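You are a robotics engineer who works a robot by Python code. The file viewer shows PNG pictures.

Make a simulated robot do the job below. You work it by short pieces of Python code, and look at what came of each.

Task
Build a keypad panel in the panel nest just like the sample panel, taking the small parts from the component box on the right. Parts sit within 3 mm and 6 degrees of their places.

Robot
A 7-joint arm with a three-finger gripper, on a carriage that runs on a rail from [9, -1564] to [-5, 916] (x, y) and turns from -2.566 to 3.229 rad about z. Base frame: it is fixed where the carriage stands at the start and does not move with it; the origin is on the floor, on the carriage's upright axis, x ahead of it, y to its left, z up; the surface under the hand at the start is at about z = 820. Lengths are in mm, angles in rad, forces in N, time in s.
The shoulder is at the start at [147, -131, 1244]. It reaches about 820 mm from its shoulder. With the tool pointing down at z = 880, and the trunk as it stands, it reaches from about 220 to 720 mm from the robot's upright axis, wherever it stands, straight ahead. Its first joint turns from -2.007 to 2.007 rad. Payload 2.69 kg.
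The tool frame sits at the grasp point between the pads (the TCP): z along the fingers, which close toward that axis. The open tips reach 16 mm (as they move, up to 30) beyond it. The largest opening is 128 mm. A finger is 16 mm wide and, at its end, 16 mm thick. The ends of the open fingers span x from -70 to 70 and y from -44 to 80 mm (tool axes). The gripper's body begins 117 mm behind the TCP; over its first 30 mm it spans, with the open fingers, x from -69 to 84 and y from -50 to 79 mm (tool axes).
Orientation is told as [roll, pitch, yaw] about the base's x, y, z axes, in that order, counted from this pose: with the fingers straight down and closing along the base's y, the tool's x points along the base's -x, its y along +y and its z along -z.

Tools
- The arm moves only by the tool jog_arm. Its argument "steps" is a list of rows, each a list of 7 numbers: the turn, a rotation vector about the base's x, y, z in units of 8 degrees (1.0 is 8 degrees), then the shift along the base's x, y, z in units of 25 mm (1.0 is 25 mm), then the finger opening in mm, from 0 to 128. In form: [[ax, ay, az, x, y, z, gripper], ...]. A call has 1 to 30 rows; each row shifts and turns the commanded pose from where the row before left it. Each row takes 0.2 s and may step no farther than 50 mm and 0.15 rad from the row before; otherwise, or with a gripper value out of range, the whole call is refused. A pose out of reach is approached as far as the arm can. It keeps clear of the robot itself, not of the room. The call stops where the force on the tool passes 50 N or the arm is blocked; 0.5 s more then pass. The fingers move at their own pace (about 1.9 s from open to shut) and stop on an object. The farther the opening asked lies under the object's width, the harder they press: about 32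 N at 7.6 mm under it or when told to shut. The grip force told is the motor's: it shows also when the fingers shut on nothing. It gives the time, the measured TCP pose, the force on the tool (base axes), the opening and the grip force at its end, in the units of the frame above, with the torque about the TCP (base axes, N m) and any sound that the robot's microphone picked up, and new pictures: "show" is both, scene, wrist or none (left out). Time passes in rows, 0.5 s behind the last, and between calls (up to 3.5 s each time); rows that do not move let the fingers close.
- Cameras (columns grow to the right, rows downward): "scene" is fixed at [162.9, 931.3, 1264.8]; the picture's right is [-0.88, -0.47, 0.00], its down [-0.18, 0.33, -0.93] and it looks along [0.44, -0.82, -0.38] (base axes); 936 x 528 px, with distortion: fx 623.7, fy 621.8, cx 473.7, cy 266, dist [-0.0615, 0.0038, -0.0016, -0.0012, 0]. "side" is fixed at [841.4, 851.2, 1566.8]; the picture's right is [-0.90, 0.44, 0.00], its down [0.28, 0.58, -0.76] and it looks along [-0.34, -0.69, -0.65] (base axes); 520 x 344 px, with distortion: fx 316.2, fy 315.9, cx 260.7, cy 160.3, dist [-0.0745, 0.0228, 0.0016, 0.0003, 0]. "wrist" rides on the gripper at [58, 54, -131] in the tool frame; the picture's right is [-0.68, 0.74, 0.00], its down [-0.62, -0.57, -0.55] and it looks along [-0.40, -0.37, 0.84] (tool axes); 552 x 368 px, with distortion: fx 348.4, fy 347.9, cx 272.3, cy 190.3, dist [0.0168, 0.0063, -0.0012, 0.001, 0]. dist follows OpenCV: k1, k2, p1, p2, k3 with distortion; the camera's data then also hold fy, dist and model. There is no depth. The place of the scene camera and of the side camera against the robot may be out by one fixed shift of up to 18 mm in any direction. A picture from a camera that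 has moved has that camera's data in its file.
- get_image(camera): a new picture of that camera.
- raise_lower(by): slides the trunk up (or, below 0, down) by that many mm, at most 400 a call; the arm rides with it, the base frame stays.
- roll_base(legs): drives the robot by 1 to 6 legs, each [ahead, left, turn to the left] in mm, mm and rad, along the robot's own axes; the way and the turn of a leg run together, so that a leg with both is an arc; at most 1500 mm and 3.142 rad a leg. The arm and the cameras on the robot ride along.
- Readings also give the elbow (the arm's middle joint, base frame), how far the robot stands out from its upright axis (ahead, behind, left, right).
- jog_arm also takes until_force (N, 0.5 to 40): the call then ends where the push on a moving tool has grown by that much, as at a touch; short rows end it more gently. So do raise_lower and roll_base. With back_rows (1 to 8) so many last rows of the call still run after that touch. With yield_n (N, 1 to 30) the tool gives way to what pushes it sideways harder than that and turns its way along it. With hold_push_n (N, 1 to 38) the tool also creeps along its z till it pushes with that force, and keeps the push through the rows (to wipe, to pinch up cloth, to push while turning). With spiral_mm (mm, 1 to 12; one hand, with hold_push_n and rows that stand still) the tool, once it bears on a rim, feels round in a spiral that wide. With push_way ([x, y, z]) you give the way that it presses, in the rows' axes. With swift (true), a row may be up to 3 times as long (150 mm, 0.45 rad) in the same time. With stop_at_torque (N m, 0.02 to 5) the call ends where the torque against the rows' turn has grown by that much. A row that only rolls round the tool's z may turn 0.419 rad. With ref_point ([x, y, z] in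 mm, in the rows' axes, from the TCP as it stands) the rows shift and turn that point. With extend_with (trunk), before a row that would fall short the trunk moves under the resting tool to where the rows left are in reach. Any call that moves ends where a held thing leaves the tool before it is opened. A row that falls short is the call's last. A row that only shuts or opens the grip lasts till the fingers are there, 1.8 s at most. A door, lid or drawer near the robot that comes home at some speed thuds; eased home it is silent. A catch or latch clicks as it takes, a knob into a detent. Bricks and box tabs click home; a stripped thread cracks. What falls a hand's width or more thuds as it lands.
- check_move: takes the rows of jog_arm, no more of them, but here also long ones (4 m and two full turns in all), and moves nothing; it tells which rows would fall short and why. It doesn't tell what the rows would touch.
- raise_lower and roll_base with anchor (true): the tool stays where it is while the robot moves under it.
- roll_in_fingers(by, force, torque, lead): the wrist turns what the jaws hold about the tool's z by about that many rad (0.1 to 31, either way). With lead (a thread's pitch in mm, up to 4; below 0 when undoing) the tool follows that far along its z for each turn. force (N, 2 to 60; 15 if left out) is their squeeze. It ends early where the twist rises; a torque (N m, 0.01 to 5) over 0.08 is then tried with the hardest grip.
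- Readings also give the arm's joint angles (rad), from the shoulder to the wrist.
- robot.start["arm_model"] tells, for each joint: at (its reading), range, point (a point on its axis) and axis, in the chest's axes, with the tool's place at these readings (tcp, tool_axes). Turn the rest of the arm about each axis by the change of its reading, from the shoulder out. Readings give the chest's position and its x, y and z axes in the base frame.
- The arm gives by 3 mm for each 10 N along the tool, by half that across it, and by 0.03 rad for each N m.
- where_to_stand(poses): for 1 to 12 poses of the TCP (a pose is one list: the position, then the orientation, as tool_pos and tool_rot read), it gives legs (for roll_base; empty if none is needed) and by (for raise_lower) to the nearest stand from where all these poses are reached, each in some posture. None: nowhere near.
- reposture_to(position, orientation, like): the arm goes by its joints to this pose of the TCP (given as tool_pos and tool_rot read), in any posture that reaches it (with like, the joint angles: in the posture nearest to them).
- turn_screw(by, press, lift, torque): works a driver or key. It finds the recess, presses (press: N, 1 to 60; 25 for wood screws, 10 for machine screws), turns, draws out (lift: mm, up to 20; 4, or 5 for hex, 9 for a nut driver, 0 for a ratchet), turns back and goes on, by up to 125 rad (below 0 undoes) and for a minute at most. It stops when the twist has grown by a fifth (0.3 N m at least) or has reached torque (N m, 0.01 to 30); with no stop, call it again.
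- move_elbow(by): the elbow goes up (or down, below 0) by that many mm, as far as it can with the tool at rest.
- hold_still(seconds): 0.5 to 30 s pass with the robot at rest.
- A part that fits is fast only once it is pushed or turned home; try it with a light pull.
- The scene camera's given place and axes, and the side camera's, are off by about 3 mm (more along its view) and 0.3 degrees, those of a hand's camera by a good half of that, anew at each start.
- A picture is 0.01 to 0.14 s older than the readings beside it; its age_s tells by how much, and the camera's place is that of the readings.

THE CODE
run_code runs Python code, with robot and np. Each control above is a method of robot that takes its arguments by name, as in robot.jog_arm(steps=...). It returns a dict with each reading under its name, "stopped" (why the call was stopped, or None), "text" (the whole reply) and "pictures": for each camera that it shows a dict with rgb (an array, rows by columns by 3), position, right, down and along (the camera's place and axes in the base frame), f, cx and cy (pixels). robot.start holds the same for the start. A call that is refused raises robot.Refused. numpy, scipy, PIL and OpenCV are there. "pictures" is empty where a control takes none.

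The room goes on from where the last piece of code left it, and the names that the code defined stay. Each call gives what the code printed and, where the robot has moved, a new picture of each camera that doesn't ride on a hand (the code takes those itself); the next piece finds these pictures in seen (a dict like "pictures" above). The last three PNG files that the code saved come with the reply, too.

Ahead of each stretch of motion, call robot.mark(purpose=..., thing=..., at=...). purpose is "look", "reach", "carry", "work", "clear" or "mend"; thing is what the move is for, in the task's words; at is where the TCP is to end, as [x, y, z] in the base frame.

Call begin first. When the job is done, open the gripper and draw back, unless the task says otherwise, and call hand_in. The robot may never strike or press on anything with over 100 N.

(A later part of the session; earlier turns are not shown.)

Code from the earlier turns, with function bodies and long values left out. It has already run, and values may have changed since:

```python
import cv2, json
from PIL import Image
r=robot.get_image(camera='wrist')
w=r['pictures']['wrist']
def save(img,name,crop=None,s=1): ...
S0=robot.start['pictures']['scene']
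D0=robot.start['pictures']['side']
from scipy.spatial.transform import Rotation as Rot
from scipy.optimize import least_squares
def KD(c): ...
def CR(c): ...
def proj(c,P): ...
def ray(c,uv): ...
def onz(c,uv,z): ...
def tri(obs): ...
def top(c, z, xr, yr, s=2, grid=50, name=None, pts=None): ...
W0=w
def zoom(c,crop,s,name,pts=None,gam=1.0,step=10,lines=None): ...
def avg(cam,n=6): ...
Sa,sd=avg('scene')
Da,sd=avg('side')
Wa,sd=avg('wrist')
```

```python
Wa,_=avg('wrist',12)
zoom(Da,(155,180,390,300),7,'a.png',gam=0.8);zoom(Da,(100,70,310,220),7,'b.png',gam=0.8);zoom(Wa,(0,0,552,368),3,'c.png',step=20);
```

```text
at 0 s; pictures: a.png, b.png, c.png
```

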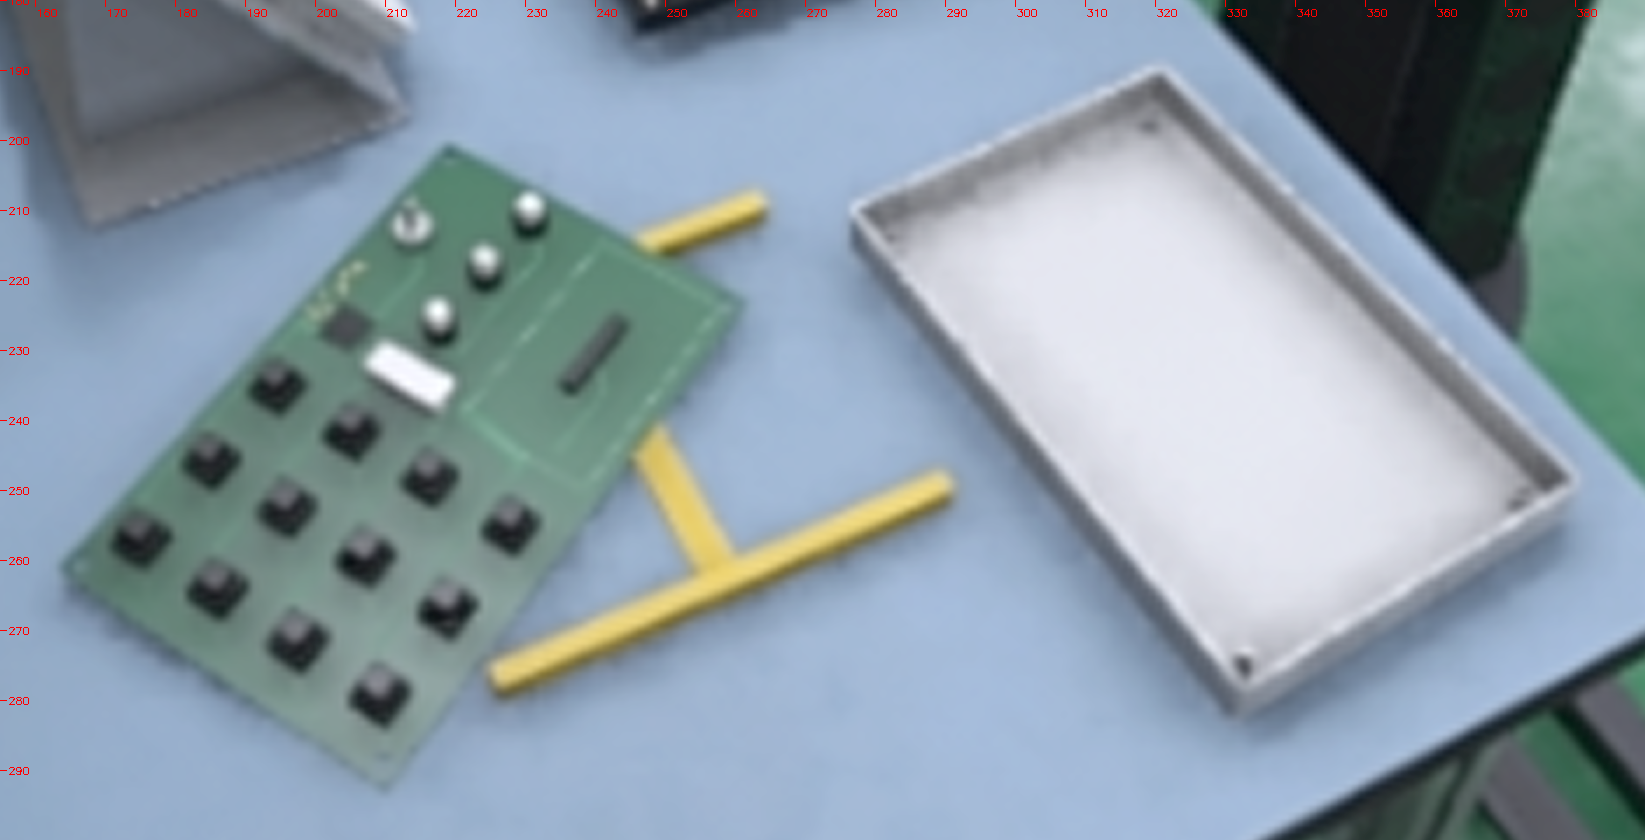

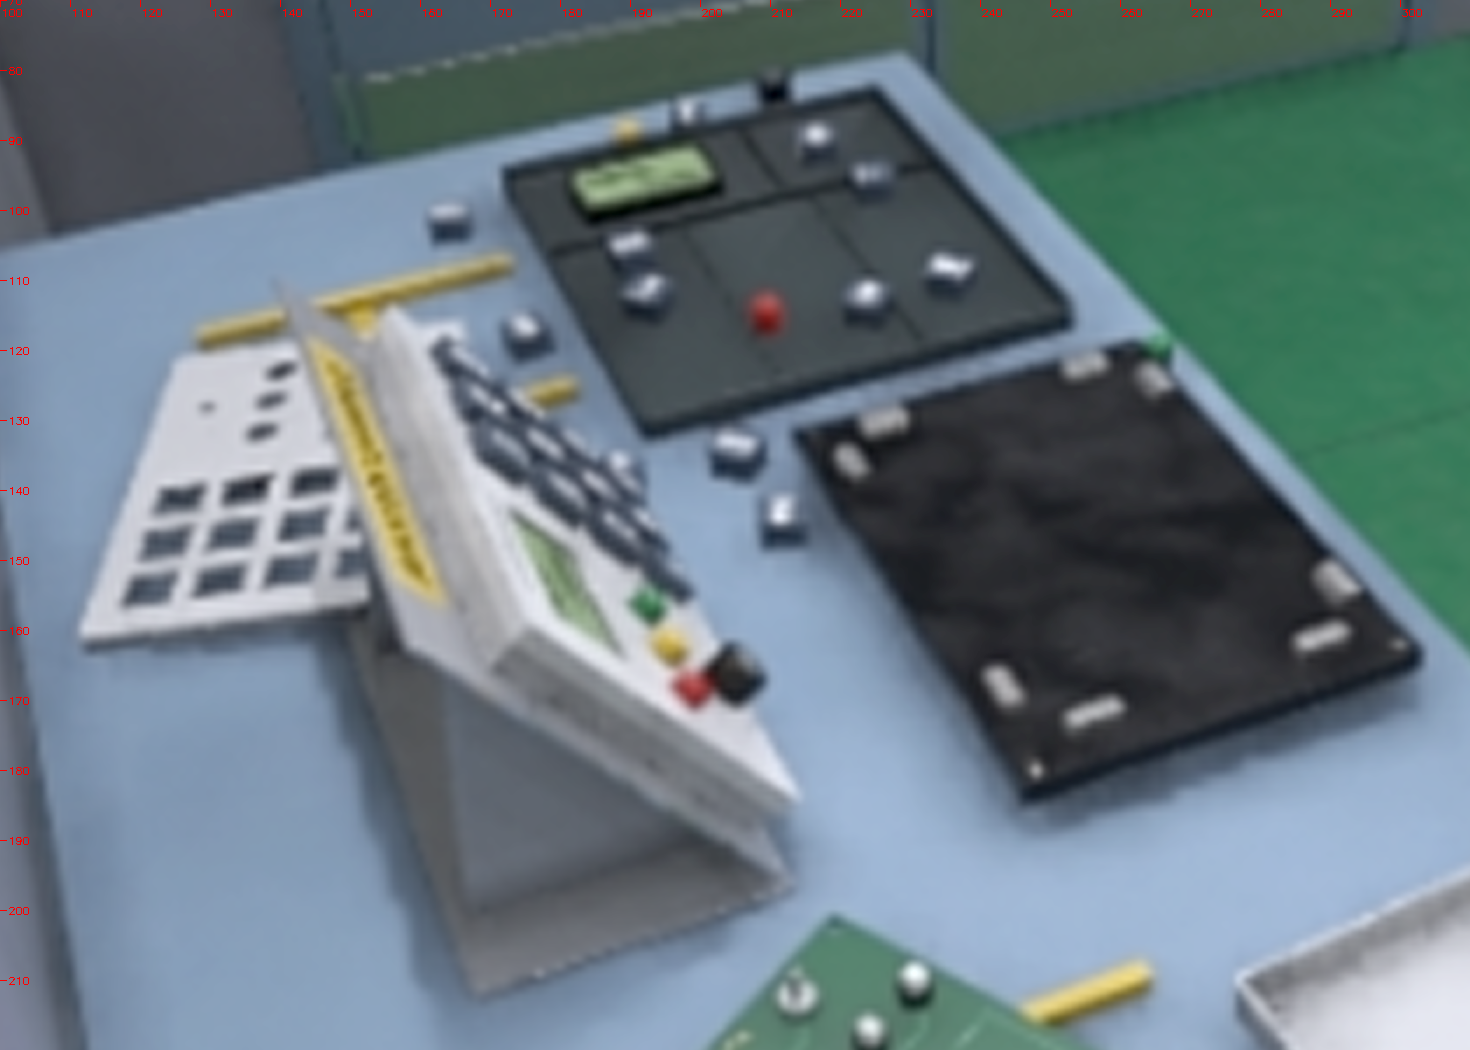

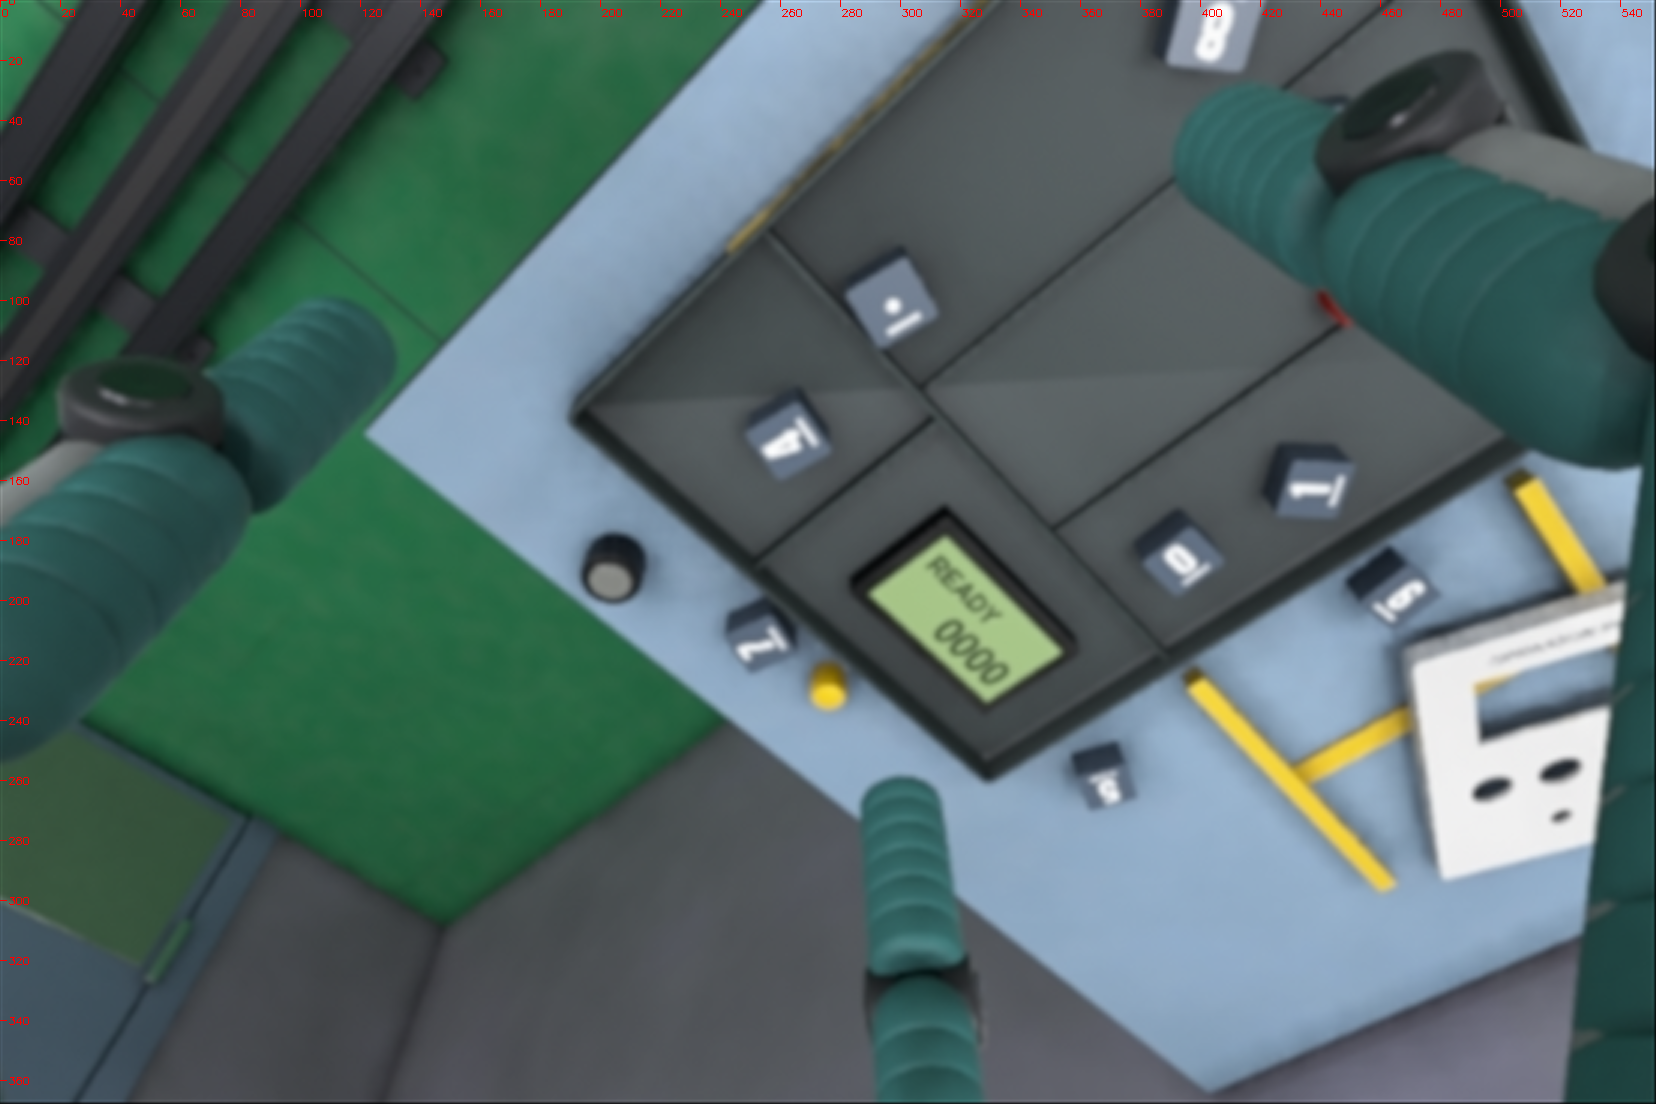

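```python
zoom(Sa,(470,180,740,360),6,'a.png',gam=0.7);zoom(Sa,(650,0,790,130),8,'b.png',gam=0.7);zoom(Da,(200,0,280,60),12,'c.png',gam=0.7);
```

```text
at 0 s; pictures: a.png, b.png, c.png
```

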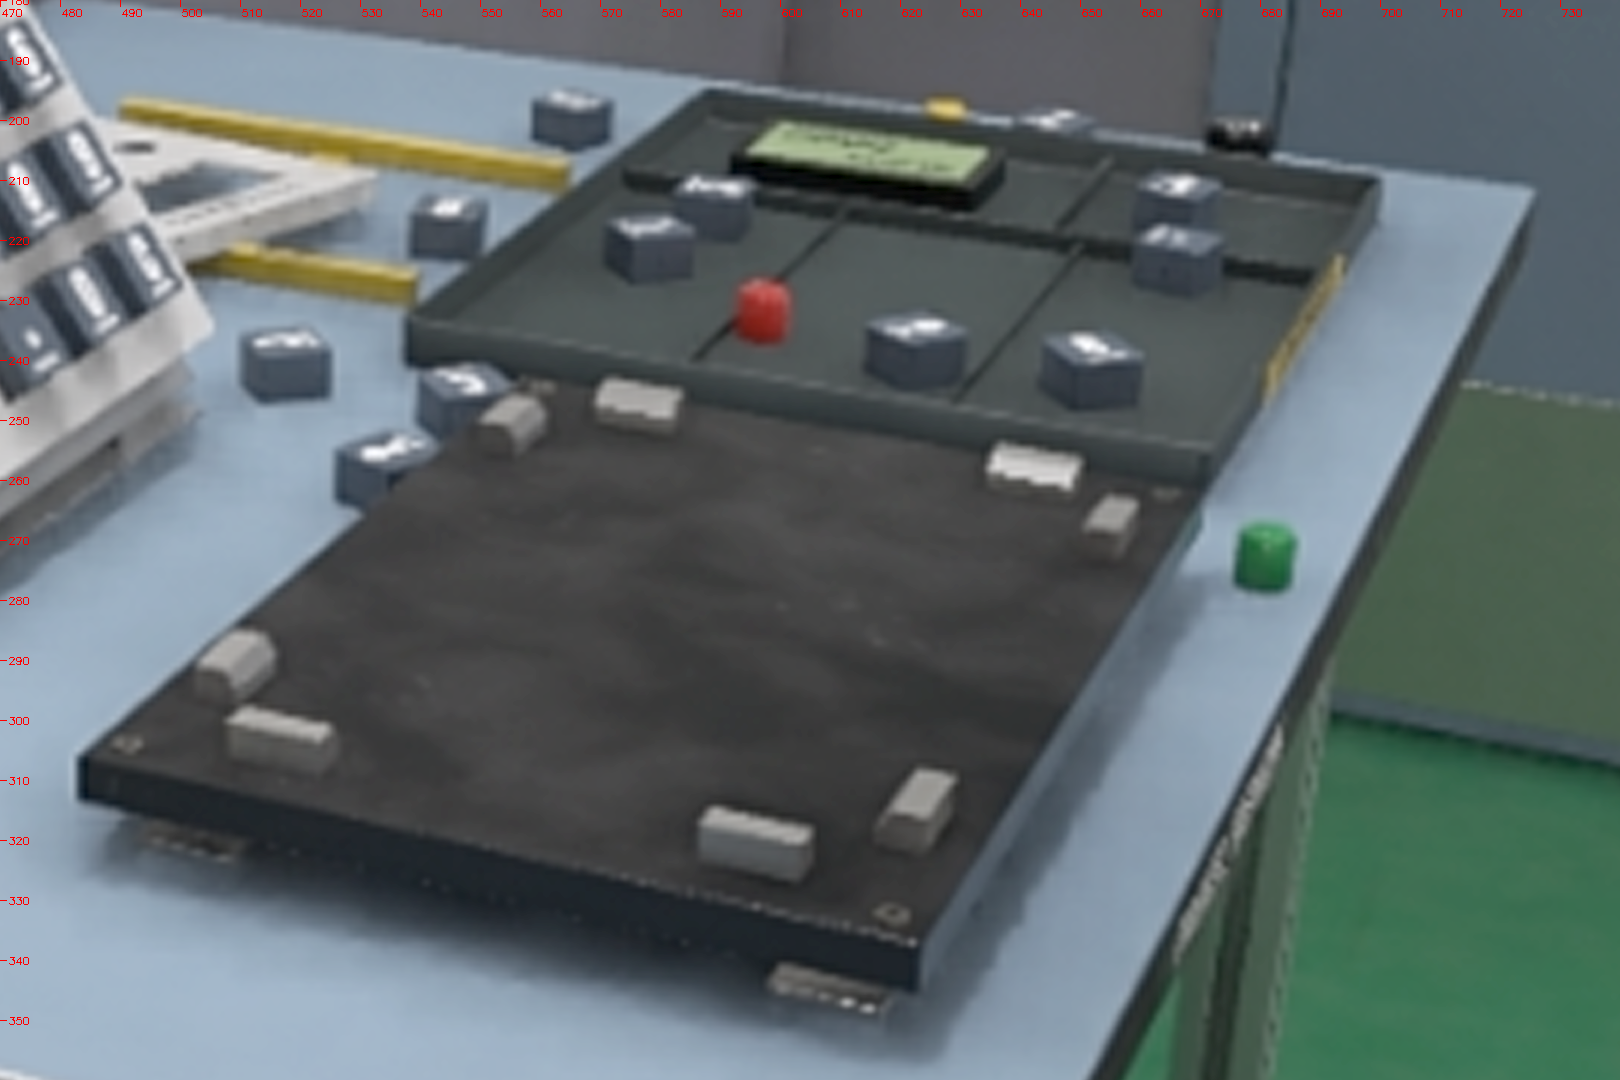

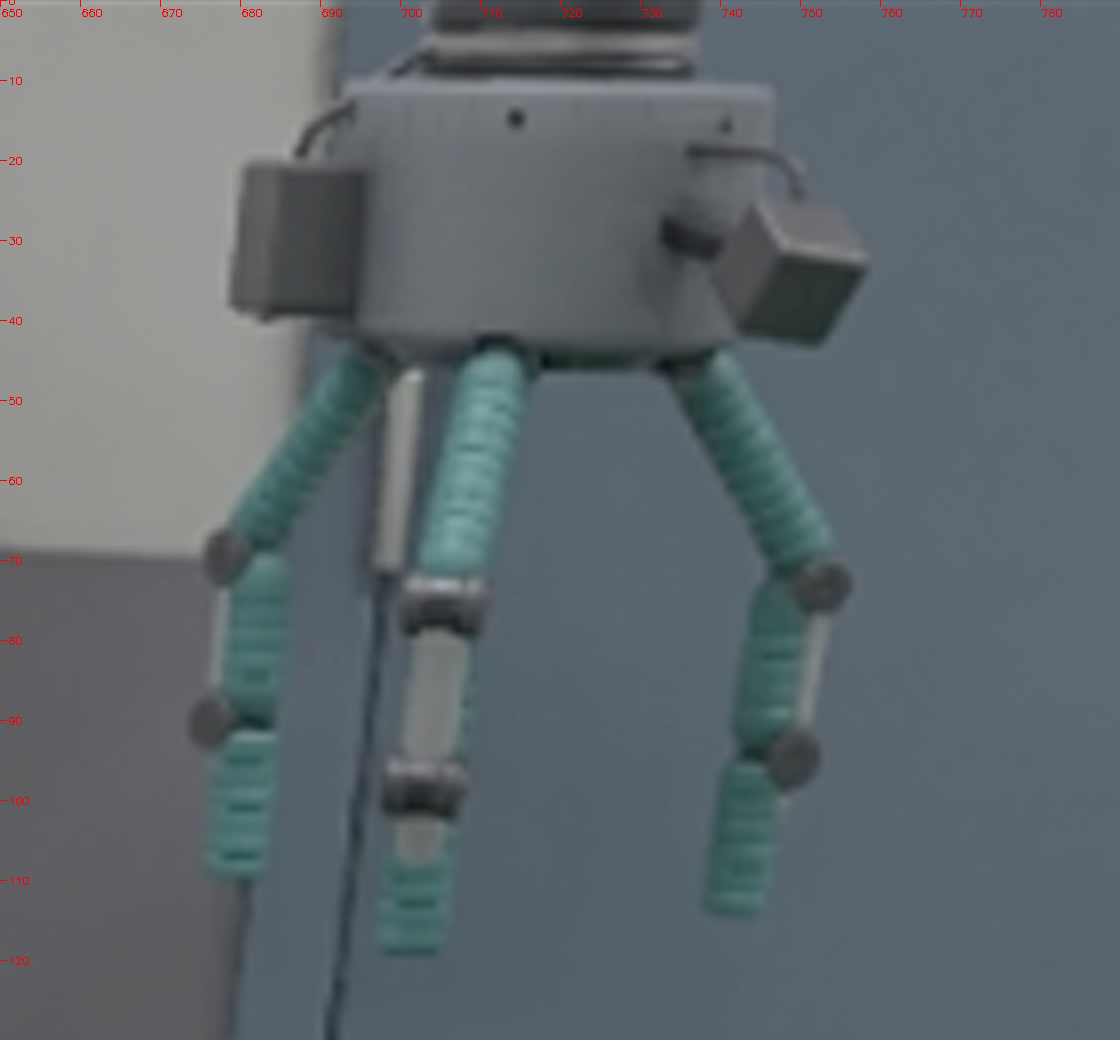

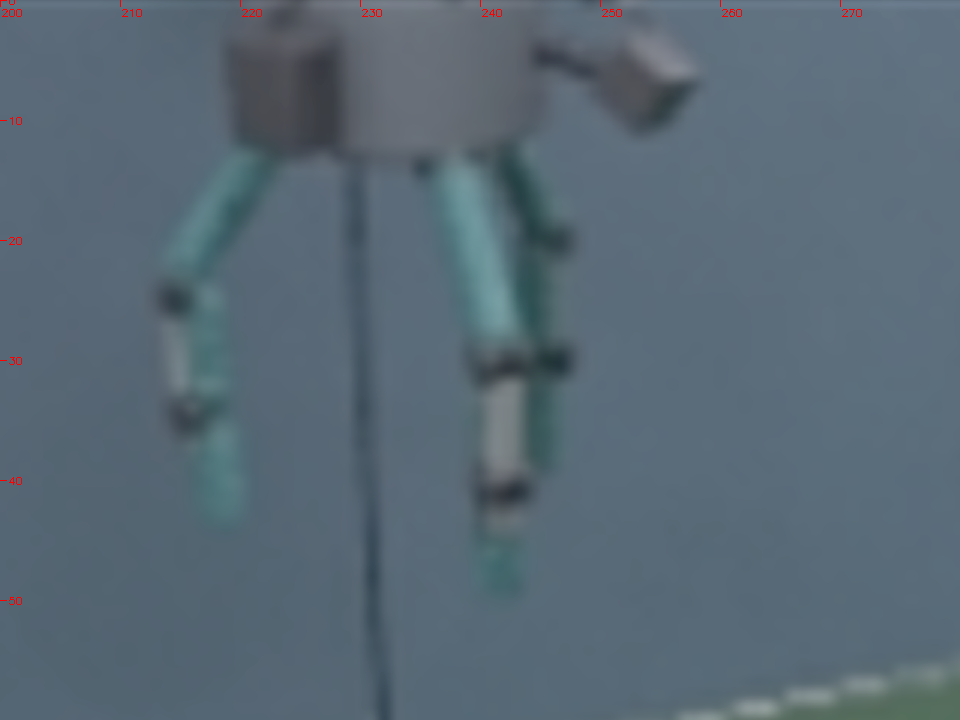

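```python
def Z(x0,y0,s): return lambda X,Y:(x0+X/s,y0+Y/s)
sa=Z(335,340,6);sb=Z(225,285,6);sc=Z(345,140,8);sn=Z(470,180,6);da=Z(155,180,7);db=Z(100,70,7);wa=Z(0,0,3)
OB={}
def ob(n,**k): OB.setdefault(n,{}).update(k)
ob('h+-',S=sa(738,98),D=da(850,207));ob('h--',S=sa(1483,262),D=da(1160,66));ob('h++',S=sa(68,826),D=da(1240,688));ob('h++b',S=sa(78,935),D=da(1236,716))
ob('pBR',S=sb(207,181),D=da(60,569));ob('pTR',S=sb(52,522),D=da(384,794));ob('pBL',S=sb(1149,118),D=da(449,144));ob('pTL',S=sb(1146,451),D=da(747,303))
st_s={(3,2):(275,152),(3,1):(434,141),(3,0):(590,130),(2,2):(243,226),(2,1):(403,213),(2,0):(571,200),(1,2):(210,306),(1,1):(378,295),(1,0):(550,283),(0,2):(170,396),(0,1):(347,385),(0,0):(524,372)}
st_d={(3,0):(276,377),(2,0):(351,424),(1,0):(429,470),(0,0):(511,518),(3,1):(210,452),(2,1):(286,500),(1,1):(365,549),(0,1):(447,598),(3,2):(140,531),(2,2):(216,580),(1,2):(297,631),(0,2):(379,685)}
for k in st_s: ob('st%d%d'%k,S=sb(*st_s[k]),D=da(*st_d[k]))
ob('wb1',S=sb(676,196),D=da(364,362));ob('wb2',S=sb(732,194),D=da(380,340));ob('wb3',S=sb(722,272),D=da(457,381));ob('wb4',S=sb(659,276),D=da(440,404))
ob('r1a',S=sb(968,734),D=da(948,478));ob('r1b',S=sb(262,504),D=da(492,672));ob('r2a',S=sb(1368,381),D=da(762,196))
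ob('tab',W0=wa(364,434),S=sn(1535,190),D=db(905,52))
ob('d1',W0=wa(945,535),S=sn(974,178),D=db(717,181));ob('d2',W0=wa(1064,651),S=sn(746,152),D=db(584,207));ob('d3',W0=wa(986,704),S=sn(776,121),D=db(571,170));ob('d4',W0=wa(867,593),S=sn(991,145),D=db(702,145))
for n,a,b,c in [('knob',(609,581),(1238,125),(773,80)),('yel',(828,694),(945,105),(627,127)),('k4',(789,437),(1177,183),(816,136)),('k.',(891,303),(1177,240),(870,173)),('k0',(1184,560),(716,184),(630,242)),('k1',(1311,488),(650,223),(648,288)),('k9',(1402,598),(449,205),(525,326)),('k5',(1106,787),(572,100),(450,214)),('k7',(760,644),(1055,121),(686,110)),('r3a',(1197,683),(568,165),(511,260)),('r3b',(1387,886),(122,101),(197,336)),('r4a',(1526,487),(416,273),(577,384))]:
    ob(n,W0=wa(*a),S=sn(*b),D=db(*c))
ob('n++',S=sn(78,757),D=db(1027,790));ob('n-+',S=sn(920,940),D=db(1424,650))
ob('smTL',S=sc(297,399),D=db(532,624));ob('smBL',S=sc(735,1140),D=db(801,797));ob('smTR',S=sc(926,140),D=db(392,305));ob('stTL',S=sc(45,301),D=db(404,646));ob('stTR',S=sc(797,39),D=db(274,278));ob('stb1',S=sc(61,1184),D=db(480,998));ob('stb2',S=sc(643,1322),D=db(795,886))
ob('fTL',W0=wa(1414,660),S=sn(379,172),D=db(464,322));ob('fBL',W0=wa(1443,879),D=db(176,356))
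ob('tabfar',W0=wa(1208,1092),S=sc(1075,315))
CAM={'S':Sa,'D':Da,'W0':Wa}
def adj(c,p):
    d=dict(c);R=Rot.from_rotvec(p[3:6]).as_matrix();M=CR(c)@R.T
    d['position']=np.asarray(c['position'])+p[:3];d['right'],d['down'],d['along']=M;return d
names=list(OB)
P0=np.array([tri([(CAM[k],v) for k,v in OB[n].items()])[0] for n in names])
def res(x):
    cs=dict(CAM);cs['S']=adj(Sa,x[:6]);cs['D']=adj(Da,x[6:12]);P=x[12:].reshape(-1,3)
    r=[]
    for n,p in zip(names,P):
        for k,v in OB[n].items(): r+=list((proj(cs[k],p)-v)/0.5)
    r+=list(x[:3]/10)+list(x[6:9]/10)+list(x[3:6]/0.005)+list(x[9:12]/0.005)
    return np.array(r)
sol=least_squares(res,np.r_[np.zeros(12),P0.ravel()],loss='soft_l1',x_scale='jac')
print(sol.x[:3],sol.x[3:6]*57.3,sol.x[6:9],sol.x[9:12]*57.3,np.sqrt(np.mean(sol.fun**2)))
PT=dict(zip(names,sol.x[12:].reshape(-1,3)))
for n in names: print(n,PT[n].round(1))
```

```text
[0.61 2.54 1.53] [-0.04 -0.12  0.31] [ 9.82 -6.69 -0.98] [ 0.02  0.05 -0.  ] 0.6410133684102766
h+- [530.4 299.7 836.7]
h-- [359.9 285.3 836.4]
h++ [511.5 559.7 834.8]
h++b [510.3 561.3 813. ]
pBR [880.5 320.7 824.7]
pTR [797.6 450.6 814.3]
pBL [671.8 185.8 833.7]
pTL [587.9 316.1 822.9]
st32 [847.6 326.4 842.9]
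st31 [813.7 304.1 844.3]
st30 [780.1 282.4 846. ]
st22 [827.5 357.7 840.6]
st21 [793.6 336.9 843.2]
st20 [759.5 313.6 844.6]
st12 [806.7 389.3 838.5]
st11 [772.9 367.7 840. ]
st10 [738.9 345.  841.3]
st02 [786.8 421.4 835.5]
st01 [752.5 399.6 836.9]
st00 [718.2 377.7 838.8]
wb1 [746.4 289.  838.6]
wb2 [736.4 279.4 837.3]
wb3 [714.9 310.2 834.7]
wb4 [725.8 320.5 835.7]
r1a [556.2 429.7 825.2]
r1b [748.4 432.1 824.1]
r2a [556.9 268.  825.6]
tab [ 310.2 -643.7  817.2]
d1 [ 508.3 -485.6  835.9]
d2 [ 597.9 -485.3  834. ]
d3 [ 598.5 -531.7  835.1]
d4 [ 508.1 -530.1  837.7]
knob [ 425.7 -611.8  836.3]
yel [ 541.8 -584.2  835.5]
k4 [ 427.4 -501.9  840.2]
k. [ 413.2 -435.5  838.6]
k0 [ 587.  -415.6  840.5]
k1 [ 592.8 -357.8  839.3]
k9 [ 673.8 -355.2  836.1]
k5 [ 684.9 -520.4  834.9]
k7 [ 497.2 -587.3  835.3]
r3a [ 660.9 -450.3  829.2]
r3b [ 862.  -450.6  828.1]
r4a [ 660.5 -290.7  829.6]
n++ [565.5 160.1 844.2]
n-+ [345.1 155.2 844.3]
smTL [766.4 133.  998.3]
smBL [666.  131.6 853.1]
smTR [ 767.7 -131.  1001.3]
stTL [ 817.5  148.2 1016.6]
stTR [ 816.8 -151.8 1018.5]
stb1 [827.2 153.9 817.7]
stb2 [678.9 148.9 815.7]
fTL [ 707.3 -367.3  840.3]
fBL [ 874.4 -425.1  830.2]
tabfar [ 995.7 -641.7  815.6]
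at 0 s; pictures: none, as the robot has not moved
```

```python
d2r=np.pi/180
def wts(ps):
    r=robot.where_to_stand(poses=[[float(v) for v in p] for p in ps]); print(r['text'])
wts([[731,300,852,0,0,123*d2r]])
wts([[731,300,852,0,0,123*d2r],[731,300,950,0,0,123*d2r],[350,416,855,0,0,94*d2r],[370,0,880,0,0,90*d2r],[445,0,885,0,0,0]])
for x in (740,750,760,770,790):
    print(x);wts([[x,-280,855,0,0,71*d2r]])
for x in (760,780,800,820):
    print(x,'tilt');wts([[x,-280,855,0,-10*d2r,71*d2r]])
print(robot.check_move(steps=[[0,0,0,0,8,0,128]])['text'])
```

```text
legs: None
by: None
legs: None
by: None
740
legs: None
by: None
750
legs: None
by: None
760
legs: None
by: None
770
legs: None
by: None
790
legs: None
by: None
760 tilt
legs: None
by: None
780 tilt
legs: None
by: None
800 tilt
legs: None
by: None
820 tilt
legs: None
by: None
every row is in reach
at 0 s; pictures: scene, side
```

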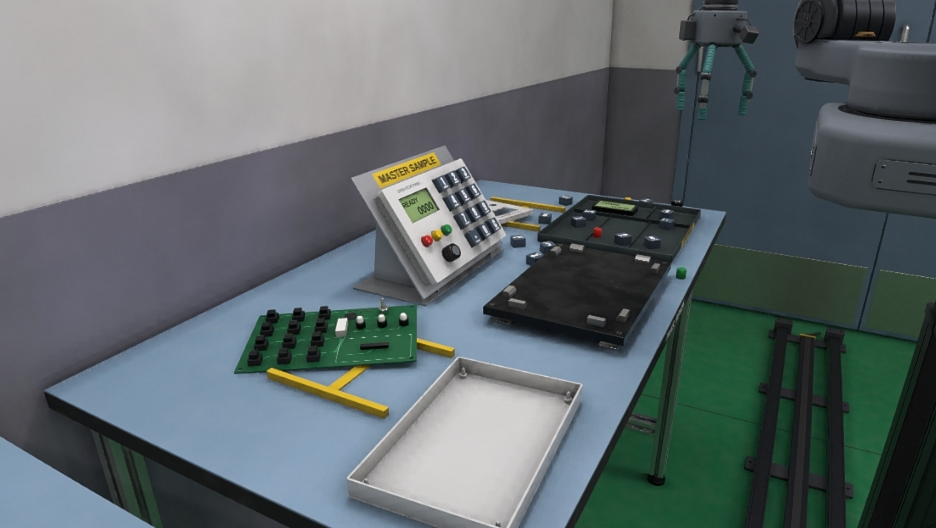

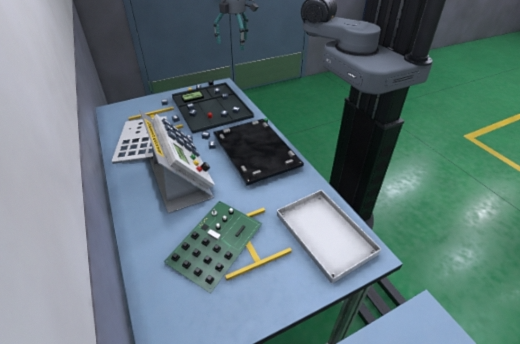

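```python
AM=robot.start['arm_model']
q0=np.array(AM['at']);AP=np.array(AM['point']);AX=np.array(AM['axis']);AX/=np.linalg.norm(AX,axis=1,keepdims=True);RNG=np.array(AM['range'])
TA=np.array(AM['tool_axes']).T
RD=np.diag([-1.,1,-1])
def fk(q,full=False):
    R=np.eye(3);t=np.zeros(3);pts=[]
    for i in range(7):
        pts.append(R@AP[i]+t)
        Ri=Rot.from_rotvec(AX[i]*(q[i]-q0[i])).as_matrix()
        t=R@(AP[i]-Ri@AP[i])+t;R=R@Ri
    p=R@np.array(AM['tcp'])+t
    return (p,R@TA,np.array(pts)) if full else (p,R@TA)
def RM(rpy): return Rot.from_euler('xyz',rpy).as_matrix()@RD
def RPY(R): return Rot.from_matrix(R@RD).as_euler('xyz')
def ik(p,R,qi,w=0.0):
    def f(q):
        a,b=fk(q);return np.r_[a-p,300*Rot.from_matrix(b@R.T).as_rotvec(),w*(q-qi)]
    s=least_squares(f,np.clip(qi,RNG[:,0]+1e-3,RNG[:,1]-1e-3),bounds=(RNG[:,0],RNG[:,1]))
    return s.x,np.linalg.norm(s.fun[:6])
from scipy.optimize import minimize
def maxreach(zrel,rpy,qi):
    R=RM(rpy)
    def con(q):
        a,b=fk(q);return np.r_[a[1]/300,(a[2]-zrel)/300,Rot.from_matrix(b@R.T).as_rotvec()]
    s=minimize(lambda q:-fk(q)[0][0]/300,qi,constraints={'type':'eq','fun':con},bounds=RNG,method='SLSQP')
    return -s.fun*300,s.x,np.abs(con(s.x)).max()
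for pit in (0,-10,-20):
  for zrel in (-500,-450,-410,-350,-300,-250):
    print(pit,zrel,maxreach(zrel,[0,pit*d2r,0],np.array([0,0,1.0,1.0,-0.3,1.5,-0.5])))
for x in (680,700,710,720,730):
    print(x);wts([[x,0,855,0,0,0]])
```

```text
0 -500 (np.float64(693.8237058656425), array([ 0.  , -0.  ,  1.88,  0.27, -0.32,  1.16, -0.32]), np.float64(3.165333358386609e-10))
0 -450 (np.float64(713.8508845523913), array([ 0.  , -0.  ,  1.78,  0.27, -0.36,  1.29, -0.36]), np.float64(2.842387137510135e-09))
0 -410 (np.float64(725.7834777313601), array([-0.  ,  0.  ,  1.7 ,  0.27, -0.39,  1.38, -0.39]), np.float64(1.030674449490713e-08))
0 -350 (np.float64(737.4421313172556), array([ 0.  ,  0.  ,  1.58,  0.27, -0.45,  1.53, -0.45]), np.float64(4.385798604289448e-08))
0 -300 (np.float64(741.7468978662196), array([-0.  ,  0.  ,  1.49,  0.27, -0.5 ,  1.66, -0.5 ]), np.float64(2.318546121138343e-07))
0 -250 (np.float64(741.2692711292406), array([-0.  ,  0.  ,  1.39,  0.27, -0.55,  1.78, -0.55]), np.float64(5.79186190982083e-08))
-10 -500 (np.float64(740.459741836353), array([-0.  ,  0.  ,  1.89,  0.27, -0.25,  0.94, -0.25]), np.float64(1.6866678549831705e-07))
-10 -450 (np.float64(760.9971431141787), array([ 0.  , -0.  ,  1.79,  0.27, -0.29,  1.06, -0.29]), np.float64(1.1865268777477679e-07))
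-10 -410 (np.float64(773.2998427259693), array([ 0.  , -0.  ,  1.71,  0.27, -0.32,  1.16, -0.32]), np.float64(1.1606328327406329e-08))
-10 -350 (np.float64(785.4749064299203), array([-0.  ,  0.  ,  1.59,  0.27, -0.36,  1.3 , -0.36]), np.float64(9.264042838107174e-08))
-10 -300 (np.float64(790.1903330702872), array([ 0.  ,  0.  ,  1.5 ,  0.27, -0.41,  1.42, -0.41]), np.float64(1.4410481517285766e-07))
-10 -250 (np.float64(790.1186181823203), array([-0.  ,  0.  ,  1.4 ,  0.27, -0.45,  1.54, -0.45]), np.float64(2.376349235990997e-07))
-20 -500 (np.float64(781.429832103802), array([-0.  ,  0.  ,  1.92,  0.27, -0.18,  0.7 , -0.18]), np.float64(1.5950785647570835e-07))
-20 -450 (np.float64(803.515065398613), array([-0.  ,  0.  ,  1.81,  0.27, -0.22,  0.82, -0.22]), np.float64(4.102412276552059e-08))
-20 -410 (np.float64(816.9345538792234), array([-0.  ,  0.  ,  1.73,  0.27, -0.24,  0.92, -0.24]), np.float64(1.2318130302446661e-08))
-20 -350 (np.float64(830.6580857173358), array([ 0.  , -0.  ,  1.62,  0.27, -0.29,  1.06, -0.28]), np.float64(1.2382335015229532e-08))
-20 -300 (np.float64(836.5987307665332), array([-0.  ,  0.  ,  1.52,  0.27, -0.32,  1.18, -0.32]), np.float64(3.0522443666264674e-08))
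-20 -250 (np.float64(837.7316714463548), array([ 0.  ,  0.  ,  1.42,  0.27, -0.36,  1.29, -0.36]), np.float64(3.621862897155102e-08))
680
legs: [[0.0, 0.0, 0.524]]
by: -100.0
700
legs: [[0.0, 0.0, 0.524]]
by: -100.0
710
legs: None
by: None
720
legs: None
by: None
730
legs: None
by: None
at 0 s; pictures: scene, side
```

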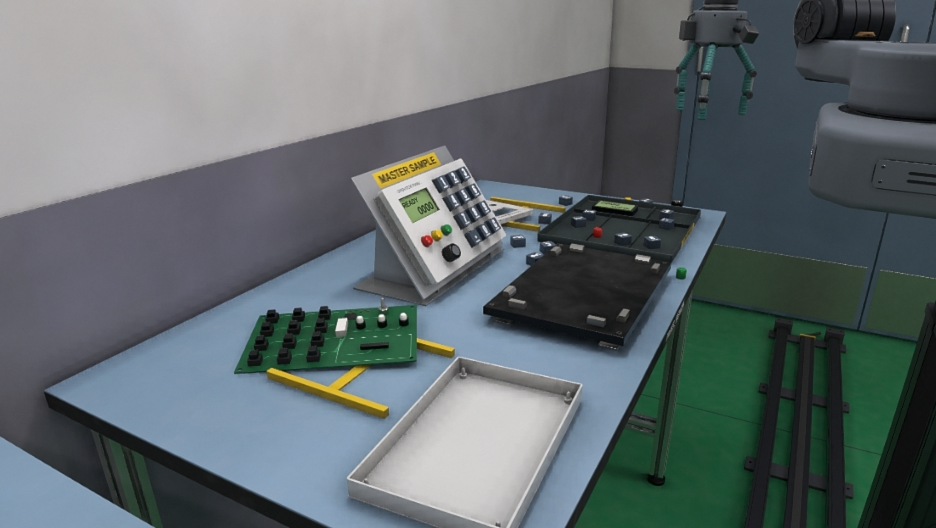

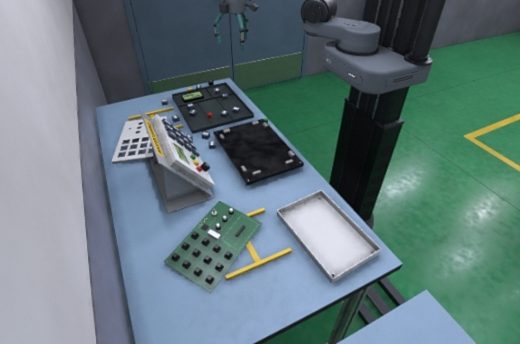

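```python
ST={'r':robot.start}
CMD={'p':np.array(robot.start['tool_pos'],float),'R':RM([0,0,0]),'g':128.}
def row(p0,R0,p1,R1,g):
    rv=Rot.from_matrix(R1@R0.T).as_rotvec()
    return [float(v) for v in np.r_[rv/(8*d2r),(np.asarray(p1)-p0)/25,g]]
def chk(poses,p=None,R=None,show=True):
    p=CMD['p'] if p is None else p;R=CMD['R'] if R is None else R;rows=[]
    for p1,R1 in poses:
        rows.append(row(p,R,np.array(p1,float),R1,CMD['g']));p=np.array(p1,float);R=R1
    t=robot.check_move(steps=rows)['text']
    if show: print(t)
    return t
for x in (715,725,730,735,740,750):
    print(x);chk([([550,0,1000],RM([0,0,0])),([680,0,966],RM([0,0,0])),([x,0,966],RM([0,0,0]))])
for x in (730,750,760,770):
    print(x,'tilt -5');chk([([550,0,1000],RM([0,0,0])),([680,0,966],RM([0,-5*d2r,0])),([x,0,966],RM([0,-5*d2r,0]))])
```

```text
715
every row is in reach
725
every row is in reach
730
every row is in reach
735
every row is in reach
740
every row is in reach
750
would fall short: row 3 (row 3: the arm is stretched; short by 10.0 mm and 0.0 rad; no clear posture reaches the last pose from here; it does with the tool turned by [0.192, -0.192, 0.0] rad about the base axes; with extend_with the robot looks for a place from which the rows are in reach)
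730 tilt -5
every row is in reach
750 tilt -5
every row is in reach
760 tilt -5
every row is in reach
770 tilt -5
would fall short: row 3 (row 3: the arm is stretched; short by 6.0 mm and 0.0 rad; no clear posture reaches the last pose from here; it does with the tool turned by [0.192, -0.192, 0.017] rad about the base axes; with extend_with the robot looks for a place from which the rows are in reach)
at 0 s; pictures: scene, side
```

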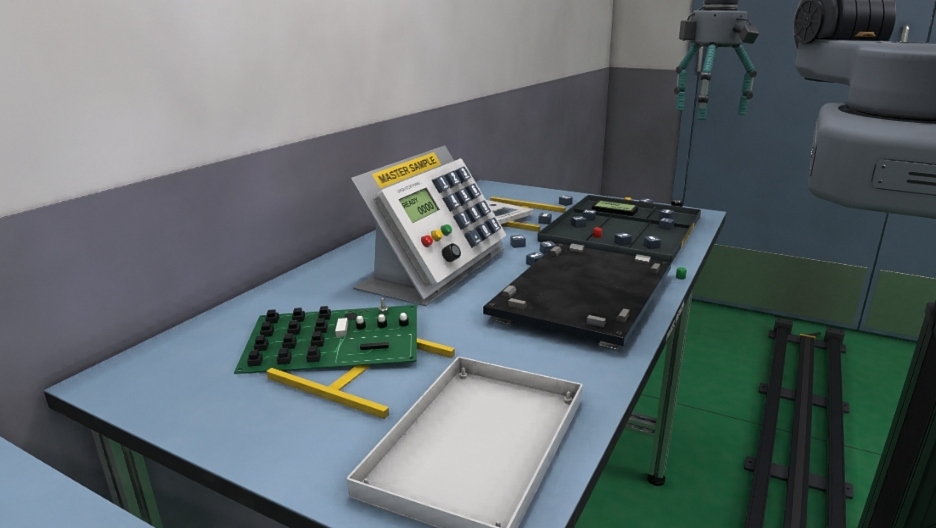

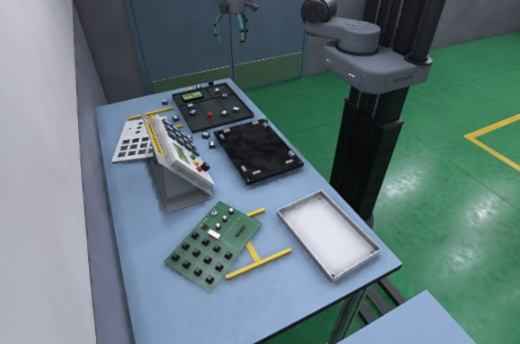

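```python
LOG=[]
def upd(r,quiet=False):
    ST['r']=r;LOG.append({k:v for k,v in r.items() if k!='pictures'})
    if not quiet:
        print('t',r.get('clock'),'pos',r['tool_pos'],'rpy',np.round(np.array(r['tool_rot'])/d2r,2),'F',r['force'],'T',r['ft_torque'],'w',r['width'],'gf',r['grasp_force'],'stop',r['stopped'])
        known=('clock','tool_pos','tool_rot','force:','ft_torque','width','grasp_force','joint angles','elbow','trunk travel','robot x','stands out','chest')
        for l in r['text'].split('\n'):
            if l.strip() and not l.startswith(known): print('   >',l)
    return r
def pos(): return np.array(ST['r']['tool_pos'],float)
def rot(): return RM(ST['r']['tool_rot'])
def snap(name,n=8):
    c,_=avg('wrist',n);c['tp']=pos();c['tR']=rot();c['w']=ST['r']['width'];CAM[name]=c;return c
CAM['W0']['tp']=pos();CAM['W0']['tR']=rot();CAM['W0']['w']=127.9
robot.mark(purpose='reach',thing='housing',at=[353,416,852])
r=upd(robot.roll_base(legs=[[0,320,0]]));print(r['text'])
snap('W1')
r=upd(robot.raise_lower(by=-110));print(r['text'])
snap('W2')
zoom(CAM['W1'],(0,0,552,368),3,'a.png',step=20);zoom(CAM['W2'],(0,0,552,368),3,'b.png',step=20);
for k in ('W0','W1','W2'):
    c=CAM[k];print(c['tR'].T@(c['position']-c['tp']),(c['tR'].T@CR(c).T).T.round(4).tolist())
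```

```text
t 2.5 pos [352.5, -100.1, 1095.9] rpy [-0.11  0.06 -0.17] F [-0.8, -0.1, 0.6] T [-0.03, 0.01, 0.01] w 127.9 gf 0.1 stop None
clock: 2.5
tool_pos: [352.5, -100.1, 1095.9]
tool_rot: [-0.002, 0.001, -0.003]
force: [-0.8, -0.1, 0.6]
ft_torque: [-0.03, 0.01, 0.01]
width: 127.9
grasp_force: 0.1
joint angles: [0.986, -0.042, 0.461, 1.841, -0.26, 0.981, -1.204]
elbow: [235.7, 57.6, 1506.1]
trunk travel left (down, up): [-881.0, 109.0]
robot x, y, heading: [-0.7, 322.2, -0.003]
stands out: [436.0, 219.0, 807.0, 2095.0]
chest position: [-2.0, 319.8, 1264.8]
chest axes: [[1.0, -0.0036, 0.0], [0.0036, 1.0, -0.0006], [0.0, 0.0006, 1.0]]
t 4.4 pos [351.5, -99.7, 986.0] rpy [-0.11  0.06 -0.17] F [0.5, 0.4, -0.3] T [0.03, 0.0, -0.01] w 127.9 gf 0.0 stop None
clock: 4.4
tool_pos: [351.5, -99.7, 986.0]
tool_rot: [-0.002, 0.001, -0.003]
force: [0.5, 0.4, -0.3]
ft_torque: [0.03, 0.0, -0.01]
width: 127.9
grasp_force: 0.0
joint angles: [0.984, -0.04, 0.461, 1.84, -0.262, 0.981, -1.204]
elbow: [236.7, 62.2, 1398.0]
trunk travel left (down, up): [-771.0, 219.0]
robot x, y, heading: [-0.7, 322.5, -0.003]
stands out: [436.0, 218.0, 807.0, 2095.0]
chest position: [-1.7, 320.5, 1154.2]
chest axes: [[1.0, -0.0037, 0.0001], [0.0037, 1.0, 0.0], [-0.0001, 0.0, 1.0]]
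[  59.15   53.01 -130.05] [[-0.6756, 0.7373, -0.0004], [-0.6166, -0.5652, -0.548], [-0.4043, -0.37, 0.8365]]
[  59.79   51.96 -131.64] [[-0.6763, 0.7366, -0.0008], [-0.6155, -0.5658, -0.5487], [-0.4046, -0.3706, 0.836]]
[  57.59   52.16 -131.85] [[-0.6755, 0.7373, -0.0006], [-0.6157, -0.5645, -0.5498], [-0.4057, -0.3711, 0.8353]]
at 4 s; pictures: scene, side, a.png, b.png
```

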